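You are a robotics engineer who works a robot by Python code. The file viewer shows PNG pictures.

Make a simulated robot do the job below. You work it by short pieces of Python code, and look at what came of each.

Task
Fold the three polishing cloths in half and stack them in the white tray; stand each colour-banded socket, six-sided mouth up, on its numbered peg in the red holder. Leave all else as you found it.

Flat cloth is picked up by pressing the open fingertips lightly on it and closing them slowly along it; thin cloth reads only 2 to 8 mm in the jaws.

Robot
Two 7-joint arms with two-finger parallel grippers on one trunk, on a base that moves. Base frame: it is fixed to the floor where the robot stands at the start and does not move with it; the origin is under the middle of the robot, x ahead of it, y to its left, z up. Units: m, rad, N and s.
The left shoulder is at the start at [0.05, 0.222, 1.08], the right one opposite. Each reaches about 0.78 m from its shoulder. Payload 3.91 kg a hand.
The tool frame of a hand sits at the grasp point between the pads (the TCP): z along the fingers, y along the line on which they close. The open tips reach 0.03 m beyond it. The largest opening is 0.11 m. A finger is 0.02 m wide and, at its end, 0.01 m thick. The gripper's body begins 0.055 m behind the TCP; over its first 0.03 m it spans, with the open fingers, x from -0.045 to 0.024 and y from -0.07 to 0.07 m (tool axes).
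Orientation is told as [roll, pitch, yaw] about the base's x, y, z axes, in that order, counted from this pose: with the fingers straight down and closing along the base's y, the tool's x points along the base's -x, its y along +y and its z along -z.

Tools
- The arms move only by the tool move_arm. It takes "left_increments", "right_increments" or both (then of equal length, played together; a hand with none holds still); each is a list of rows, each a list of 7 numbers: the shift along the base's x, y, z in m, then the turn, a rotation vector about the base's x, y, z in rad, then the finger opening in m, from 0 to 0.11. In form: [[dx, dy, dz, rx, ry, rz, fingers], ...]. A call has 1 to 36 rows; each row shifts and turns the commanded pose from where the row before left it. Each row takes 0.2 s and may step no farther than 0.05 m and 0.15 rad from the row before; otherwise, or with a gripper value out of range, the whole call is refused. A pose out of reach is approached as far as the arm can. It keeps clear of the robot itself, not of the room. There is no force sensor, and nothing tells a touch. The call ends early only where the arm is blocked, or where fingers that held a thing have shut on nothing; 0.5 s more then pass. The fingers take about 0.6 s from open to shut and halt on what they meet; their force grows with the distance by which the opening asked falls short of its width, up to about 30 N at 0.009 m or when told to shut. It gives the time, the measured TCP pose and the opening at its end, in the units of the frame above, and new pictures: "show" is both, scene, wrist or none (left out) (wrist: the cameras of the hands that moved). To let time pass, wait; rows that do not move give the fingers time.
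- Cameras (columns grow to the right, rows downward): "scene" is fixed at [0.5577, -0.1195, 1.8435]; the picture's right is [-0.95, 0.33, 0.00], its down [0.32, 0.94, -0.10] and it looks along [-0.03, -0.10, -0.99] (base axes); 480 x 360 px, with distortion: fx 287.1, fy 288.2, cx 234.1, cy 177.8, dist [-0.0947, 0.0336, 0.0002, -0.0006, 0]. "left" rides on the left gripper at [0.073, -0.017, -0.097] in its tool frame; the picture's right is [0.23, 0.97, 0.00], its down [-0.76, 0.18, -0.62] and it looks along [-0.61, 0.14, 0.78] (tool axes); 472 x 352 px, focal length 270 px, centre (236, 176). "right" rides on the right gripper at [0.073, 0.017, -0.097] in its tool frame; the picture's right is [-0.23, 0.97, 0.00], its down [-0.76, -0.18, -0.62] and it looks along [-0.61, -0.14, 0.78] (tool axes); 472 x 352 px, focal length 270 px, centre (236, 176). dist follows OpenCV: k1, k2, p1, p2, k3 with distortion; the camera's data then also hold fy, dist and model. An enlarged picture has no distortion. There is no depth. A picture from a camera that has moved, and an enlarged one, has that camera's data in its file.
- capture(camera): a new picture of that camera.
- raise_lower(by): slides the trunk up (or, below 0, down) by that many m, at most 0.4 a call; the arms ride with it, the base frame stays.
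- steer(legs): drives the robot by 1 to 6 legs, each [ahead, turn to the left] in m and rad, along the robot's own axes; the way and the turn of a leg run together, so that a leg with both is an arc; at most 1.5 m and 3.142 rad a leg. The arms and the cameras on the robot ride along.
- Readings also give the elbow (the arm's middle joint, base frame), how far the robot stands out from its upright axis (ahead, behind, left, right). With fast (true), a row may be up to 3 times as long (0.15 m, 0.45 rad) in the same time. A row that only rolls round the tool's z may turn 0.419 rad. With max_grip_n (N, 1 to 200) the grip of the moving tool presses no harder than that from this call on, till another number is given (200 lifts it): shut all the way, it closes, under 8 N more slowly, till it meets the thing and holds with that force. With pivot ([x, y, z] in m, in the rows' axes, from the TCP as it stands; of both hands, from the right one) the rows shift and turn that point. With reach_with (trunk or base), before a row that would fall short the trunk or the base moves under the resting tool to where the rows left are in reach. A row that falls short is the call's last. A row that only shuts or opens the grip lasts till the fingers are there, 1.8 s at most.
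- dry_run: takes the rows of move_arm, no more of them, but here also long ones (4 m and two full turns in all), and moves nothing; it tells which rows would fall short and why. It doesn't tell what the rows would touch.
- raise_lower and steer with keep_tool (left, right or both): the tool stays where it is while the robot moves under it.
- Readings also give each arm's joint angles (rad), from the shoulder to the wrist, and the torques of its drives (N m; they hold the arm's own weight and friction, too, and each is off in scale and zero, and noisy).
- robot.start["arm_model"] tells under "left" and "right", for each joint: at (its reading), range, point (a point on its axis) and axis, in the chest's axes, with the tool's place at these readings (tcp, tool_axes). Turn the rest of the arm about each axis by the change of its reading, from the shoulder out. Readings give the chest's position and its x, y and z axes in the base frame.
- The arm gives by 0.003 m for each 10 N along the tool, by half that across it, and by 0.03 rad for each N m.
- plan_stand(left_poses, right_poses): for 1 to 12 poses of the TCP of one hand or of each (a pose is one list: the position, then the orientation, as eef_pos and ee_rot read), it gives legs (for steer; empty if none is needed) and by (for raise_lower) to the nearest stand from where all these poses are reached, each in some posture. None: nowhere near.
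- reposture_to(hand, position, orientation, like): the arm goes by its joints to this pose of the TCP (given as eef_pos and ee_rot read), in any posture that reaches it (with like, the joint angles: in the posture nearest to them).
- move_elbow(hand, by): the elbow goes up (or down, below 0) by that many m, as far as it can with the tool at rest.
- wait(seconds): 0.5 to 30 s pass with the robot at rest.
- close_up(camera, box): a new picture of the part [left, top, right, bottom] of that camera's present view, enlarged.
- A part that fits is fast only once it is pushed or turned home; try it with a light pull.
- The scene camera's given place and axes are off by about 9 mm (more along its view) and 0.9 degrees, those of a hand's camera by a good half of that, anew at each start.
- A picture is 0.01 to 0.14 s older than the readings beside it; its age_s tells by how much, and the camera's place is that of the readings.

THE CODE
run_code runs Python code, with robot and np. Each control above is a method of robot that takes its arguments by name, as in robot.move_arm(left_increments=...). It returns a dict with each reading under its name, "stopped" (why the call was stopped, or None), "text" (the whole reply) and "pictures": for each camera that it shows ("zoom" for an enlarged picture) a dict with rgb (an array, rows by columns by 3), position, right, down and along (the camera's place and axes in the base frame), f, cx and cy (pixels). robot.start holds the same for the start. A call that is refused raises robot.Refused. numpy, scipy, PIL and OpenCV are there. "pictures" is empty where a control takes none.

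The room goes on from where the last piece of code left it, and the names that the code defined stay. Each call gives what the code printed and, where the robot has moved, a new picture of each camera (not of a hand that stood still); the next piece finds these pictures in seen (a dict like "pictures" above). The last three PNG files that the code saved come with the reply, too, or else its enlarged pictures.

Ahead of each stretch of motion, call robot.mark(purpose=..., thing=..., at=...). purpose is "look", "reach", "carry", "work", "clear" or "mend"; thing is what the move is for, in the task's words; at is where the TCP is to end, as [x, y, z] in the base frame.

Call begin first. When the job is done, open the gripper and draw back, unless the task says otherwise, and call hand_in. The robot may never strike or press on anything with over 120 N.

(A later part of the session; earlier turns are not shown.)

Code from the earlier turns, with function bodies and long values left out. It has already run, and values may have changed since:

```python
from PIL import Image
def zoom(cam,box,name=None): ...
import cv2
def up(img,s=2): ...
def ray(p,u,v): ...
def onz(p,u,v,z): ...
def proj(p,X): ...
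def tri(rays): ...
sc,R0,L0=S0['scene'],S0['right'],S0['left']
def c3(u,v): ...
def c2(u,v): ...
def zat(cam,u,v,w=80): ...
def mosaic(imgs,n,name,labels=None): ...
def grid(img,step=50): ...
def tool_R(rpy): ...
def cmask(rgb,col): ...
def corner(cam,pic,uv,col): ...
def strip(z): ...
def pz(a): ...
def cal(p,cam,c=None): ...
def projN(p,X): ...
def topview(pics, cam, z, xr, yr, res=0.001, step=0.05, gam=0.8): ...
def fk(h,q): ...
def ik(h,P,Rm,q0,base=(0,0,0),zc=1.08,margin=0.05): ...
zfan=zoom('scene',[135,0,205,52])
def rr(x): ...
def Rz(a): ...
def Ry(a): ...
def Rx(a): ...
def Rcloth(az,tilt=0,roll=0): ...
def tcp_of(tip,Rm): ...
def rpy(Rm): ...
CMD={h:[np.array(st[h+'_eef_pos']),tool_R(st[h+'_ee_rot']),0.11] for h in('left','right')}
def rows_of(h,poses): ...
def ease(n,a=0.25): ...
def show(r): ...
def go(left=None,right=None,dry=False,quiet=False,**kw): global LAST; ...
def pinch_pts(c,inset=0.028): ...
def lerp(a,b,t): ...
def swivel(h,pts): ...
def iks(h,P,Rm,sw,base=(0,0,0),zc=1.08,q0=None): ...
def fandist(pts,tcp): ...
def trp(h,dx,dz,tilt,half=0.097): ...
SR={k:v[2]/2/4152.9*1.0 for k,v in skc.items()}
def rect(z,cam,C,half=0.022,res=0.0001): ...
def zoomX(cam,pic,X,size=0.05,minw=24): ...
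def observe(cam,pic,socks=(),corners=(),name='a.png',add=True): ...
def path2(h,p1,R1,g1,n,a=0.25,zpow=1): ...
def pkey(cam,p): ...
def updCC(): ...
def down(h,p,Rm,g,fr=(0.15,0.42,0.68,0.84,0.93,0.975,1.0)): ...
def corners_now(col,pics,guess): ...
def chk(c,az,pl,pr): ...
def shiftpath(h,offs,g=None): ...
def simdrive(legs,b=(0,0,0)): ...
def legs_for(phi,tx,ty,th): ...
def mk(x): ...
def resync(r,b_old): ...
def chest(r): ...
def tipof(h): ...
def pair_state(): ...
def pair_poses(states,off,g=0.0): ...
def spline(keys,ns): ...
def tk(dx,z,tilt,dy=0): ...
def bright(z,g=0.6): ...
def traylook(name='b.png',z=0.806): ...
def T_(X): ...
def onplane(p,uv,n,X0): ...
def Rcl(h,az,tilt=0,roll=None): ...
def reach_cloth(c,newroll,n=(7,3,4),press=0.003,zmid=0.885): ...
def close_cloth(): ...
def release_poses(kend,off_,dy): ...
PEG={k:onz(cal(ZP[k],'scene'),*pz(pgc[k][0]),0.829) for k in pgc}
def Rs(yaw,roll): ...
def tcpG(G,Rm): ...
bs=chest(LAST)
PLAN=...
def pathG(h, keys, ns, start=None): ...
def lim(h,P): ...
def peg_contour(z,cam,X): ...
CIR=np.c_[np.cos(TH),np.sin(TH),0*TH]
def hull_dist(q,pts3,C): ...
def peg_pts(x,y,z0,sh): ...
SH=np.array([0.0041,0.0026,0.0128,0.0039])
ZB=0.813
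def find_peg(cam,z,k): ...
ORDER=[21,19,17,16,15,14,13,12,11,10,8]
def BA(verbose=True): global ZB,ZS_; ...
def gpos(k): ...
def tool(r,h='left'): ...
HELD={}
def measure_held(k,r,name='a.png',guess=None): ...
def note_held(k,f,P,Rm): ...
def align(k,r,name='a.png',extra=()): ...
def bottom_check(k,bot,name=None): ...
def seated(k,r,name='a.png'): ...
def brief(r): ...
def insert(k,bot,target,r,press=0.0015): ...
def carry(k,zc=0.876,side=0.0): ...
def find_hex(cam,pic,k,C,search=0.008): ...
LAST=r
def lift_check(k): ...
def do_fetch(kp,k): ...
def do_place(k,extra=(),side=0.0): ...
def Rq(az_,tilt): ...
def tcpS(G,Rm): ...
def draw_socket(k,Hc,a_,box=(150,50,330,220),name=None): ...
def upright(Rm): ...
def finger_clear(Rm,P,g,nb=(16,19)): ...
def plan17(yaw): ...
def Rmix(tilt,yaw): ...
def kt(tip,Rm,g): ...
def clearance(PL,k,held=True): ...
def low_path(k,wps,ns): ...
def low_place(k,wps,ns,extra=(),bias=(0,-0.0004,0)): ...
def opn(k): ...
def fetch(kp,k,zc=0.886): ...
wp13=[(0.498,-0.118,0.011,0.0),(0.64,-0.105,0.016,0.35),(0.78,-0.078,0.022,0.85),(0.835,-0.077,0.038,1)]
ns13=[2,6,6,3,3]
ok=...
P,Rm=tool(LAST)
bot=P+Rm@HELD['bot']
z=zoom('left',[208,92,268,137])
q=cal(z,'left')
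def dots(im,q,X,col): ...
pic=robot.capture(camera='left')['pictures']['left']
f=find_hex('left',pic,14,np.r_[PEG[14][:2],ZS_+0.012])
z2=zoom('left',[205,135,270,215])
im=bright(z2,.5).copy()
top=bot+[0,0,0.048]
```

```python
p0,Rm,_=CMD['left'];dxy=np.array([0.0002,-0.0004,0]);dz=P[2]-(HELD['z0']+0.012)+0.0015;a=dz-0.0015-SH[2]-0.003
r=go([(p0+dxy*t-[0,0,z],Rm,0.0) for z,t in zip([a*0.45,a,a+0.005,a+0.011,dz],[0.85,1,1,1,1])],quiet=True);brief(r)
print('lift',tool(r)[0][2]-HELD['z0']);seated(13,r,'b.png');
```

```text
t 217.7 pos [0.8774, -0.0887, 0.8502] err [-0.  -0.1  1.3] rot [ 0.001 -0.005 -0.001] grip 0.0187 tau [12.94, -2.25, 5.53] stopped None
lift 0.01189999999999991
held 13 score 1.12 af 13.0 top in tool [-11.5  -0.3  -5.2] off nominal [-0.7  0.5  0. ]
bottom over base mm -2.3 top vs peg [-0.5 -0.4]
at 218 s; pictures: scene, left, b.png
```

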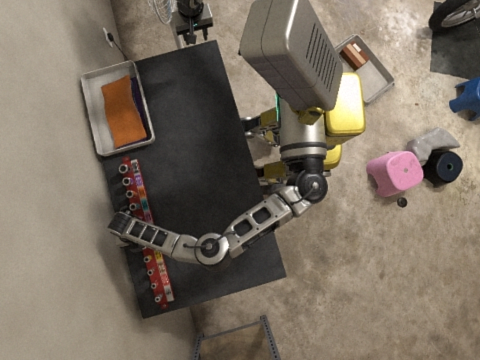

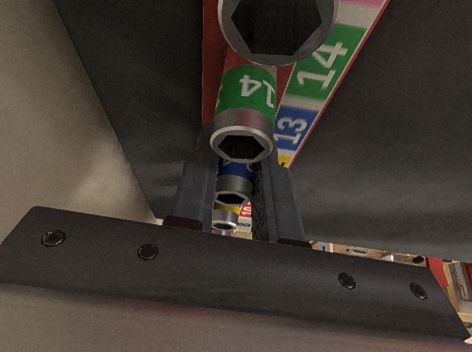

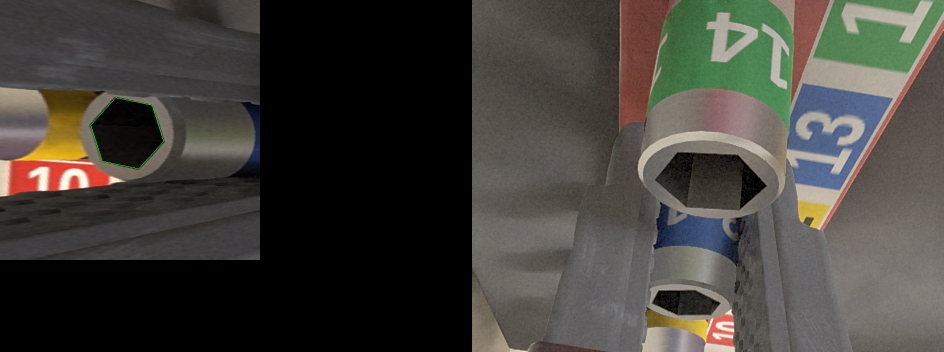

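```python
p0,R0_,_=CMD['left'];g0=0.032;st0=(p0,R0_,g0);Rf=Rs(0,0)
PL=[st0]+pathG('left',[(p0+[0,0,0.045],R0_,g0),(p0+[-0.02,0,0.08],Rs(-4,-20),0.04),(np.array([0.66,-0.08,0.98]),Rf,0.08)],[3,2,9],start=st0)
print(lim('left',PL));d=robot.dry_run(left_increments=rows_of('left',PL));print(d['text'])
if 'every row' in d['text']:
    robot.mark(purpose='clear',thing='socket 13',at=[0.66,-0.08,0.98])
    r=go(PL)
    pic=robot.capture(camera='scene')['pictures']['scene'];ims=[]
    for j in ORDER:
        f=find_hex('scene',pic,j,np.r_[PEG[j][:2],ZS_+0.012]);print(j,round(f['score'],2),np.round(1000*(f['X']-PEG[j])[:2],1));ims.append(f['im'])
    za=zoom('scene',[105,150,185,210]);zb2=zoom('scene',[115,200,195,260]);zc=zoom('scene',[125,250,205,310])
    mosaic([bright(za,.7),bright(zb2,.7),bright(zc,.7),bright(zoom('scene',[70,55,170,160]),.7)],2,'a.png')
    traylook('b.png',z=0.816);mosaic(ims,6,'c.png',ORDER)
```

```text
(np.float64(0.0308), np.float64(0.052), 15)
every row is in reach
left pos [0.6601, -0.0798, 0.98] err mm [0.1 0.2 0. ] rot err [ 0.004 -0.    -0.004] grip 0.0789 elbow [0.509, 0.162, 1.129]
   q [2.145, 1.306, -1.897, 2.093, -1.33, 1.702, -0.567] tau [7.38, -3.97, 7.78, -1.58, 0.01, 0.04, 0.03]
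right pos [0.4709, -0.6485, 0.9996] err mm [ 0.9  1.5 -0.4] rot err [-0.003 -0.004 -0.   ] grip 0.049 elbow [0.229, -0.798, 1.142]
   q [2.143, 1.225, -1.815, 2.152, -1.253, 1.714, -0.873] tau [7.99, -4.16, 4.89, -1.54, 0.0, 0.0, -0.06]
clock 221.3 stopped None base [0.2282, -0.2787, -0.304] chest [0.2306, -0.2796, 1.0817]
21 1.1 [ 0.7 -0.2]
19 1.11 [-0.2  0.1]
17 1.12 [ 0.2 -0.5]
16 1.14 [-0.2 -0.5]
15 1.15 [0.1 0.3]
14 1.15 [ 0.9 -0.3]
13 1.16 [ 0.1 -0.5]
12 1.15 [0.2 0.4]
11 1.17 [ 0.4 -0.2]
10 1.15 [0.7 0.4]
8 1.16 [0.1 0.8]
at 221 s; pictures: scene, left, a.png, b.png, c.png
```

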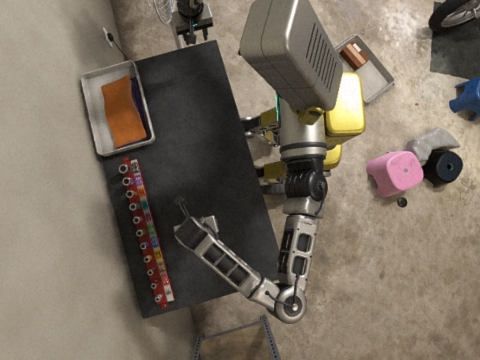

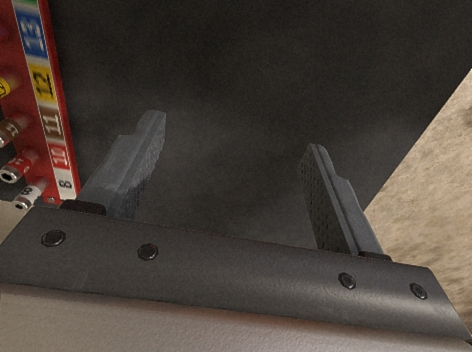

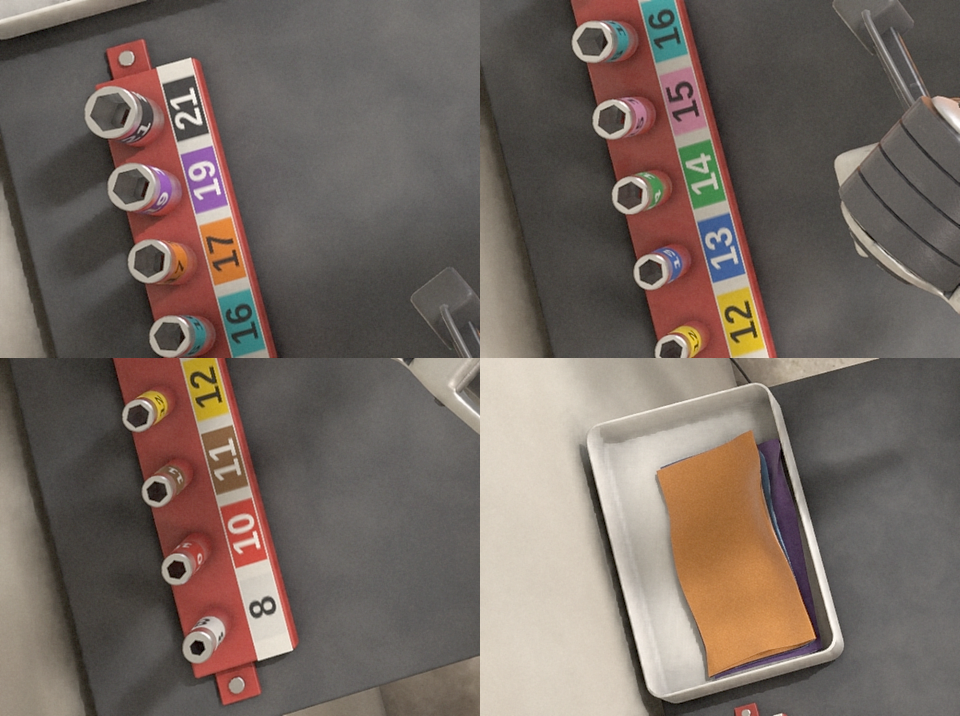

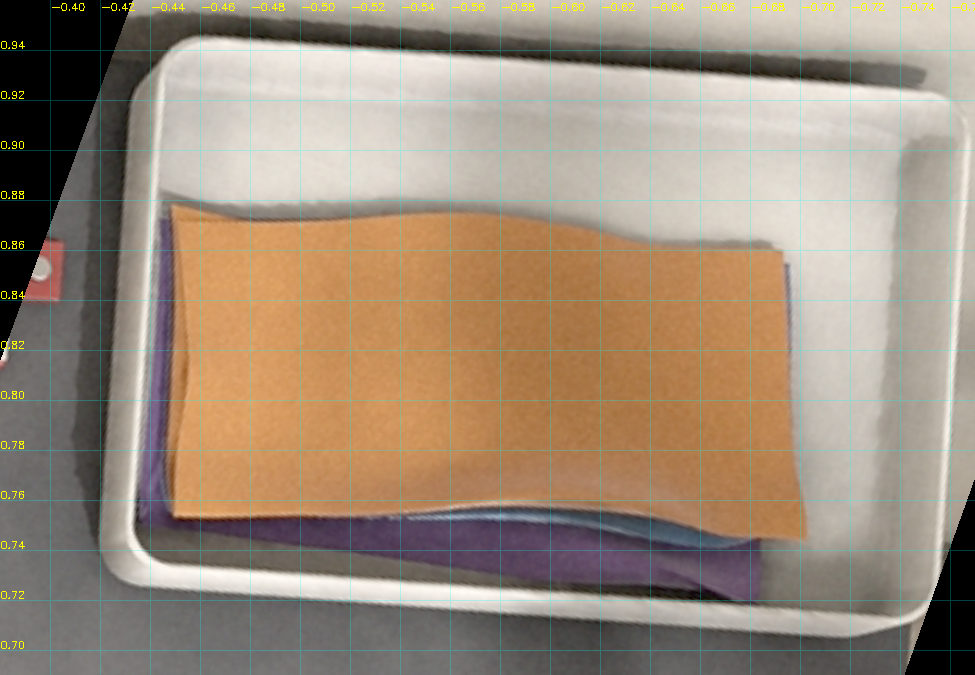

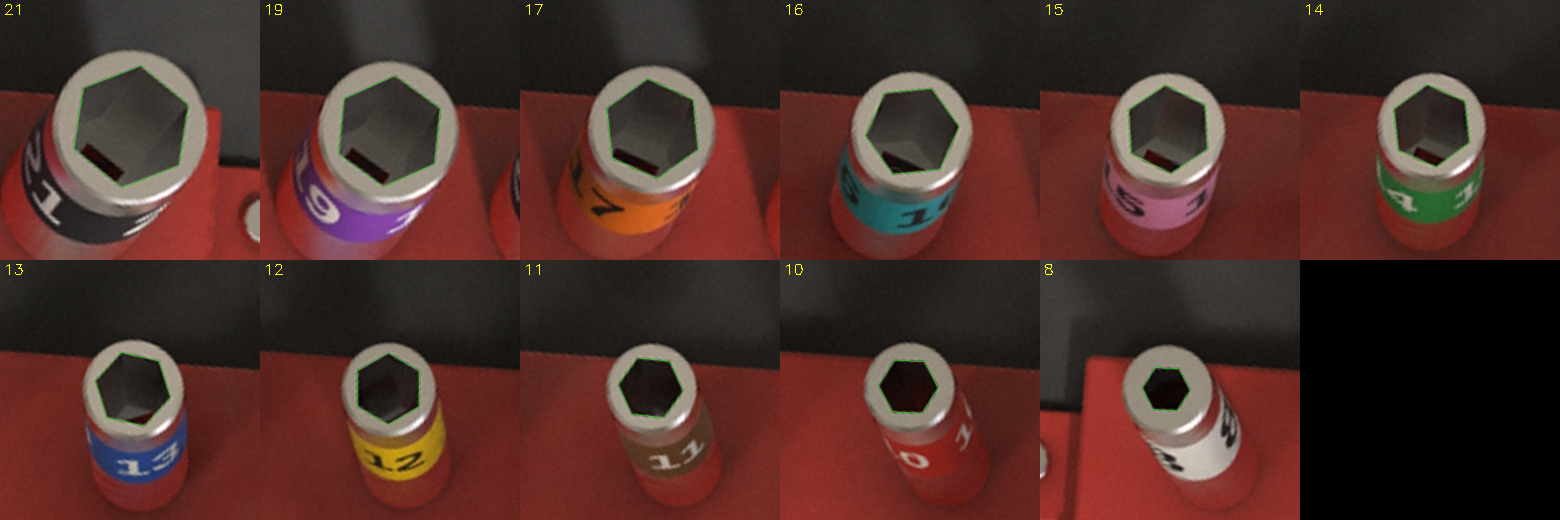

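```python
now=robot.capture(camera='scene')['pictures']['scene']['rgb']
zf2=zoom('scene',[135,0,205,52])
mosaic([sc['rgb'],now,zfan['rgb'],zf2['rgb']],2,'a.png')
```

```text
at 221 s; pictures: a.png
```

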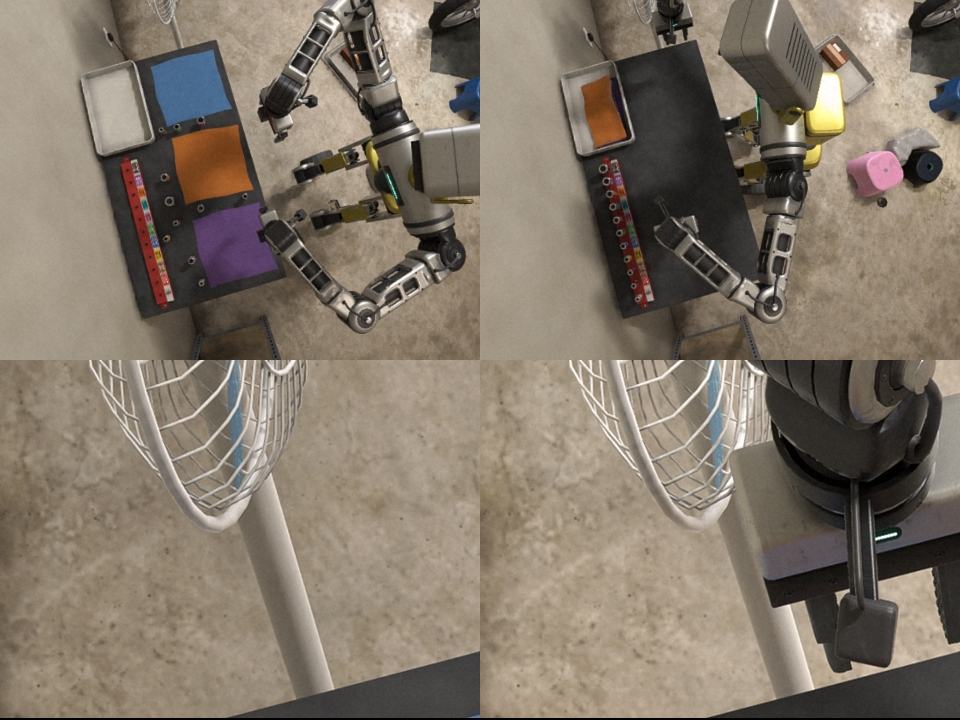

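Request:
hand_in()

```text
Handed in.
```

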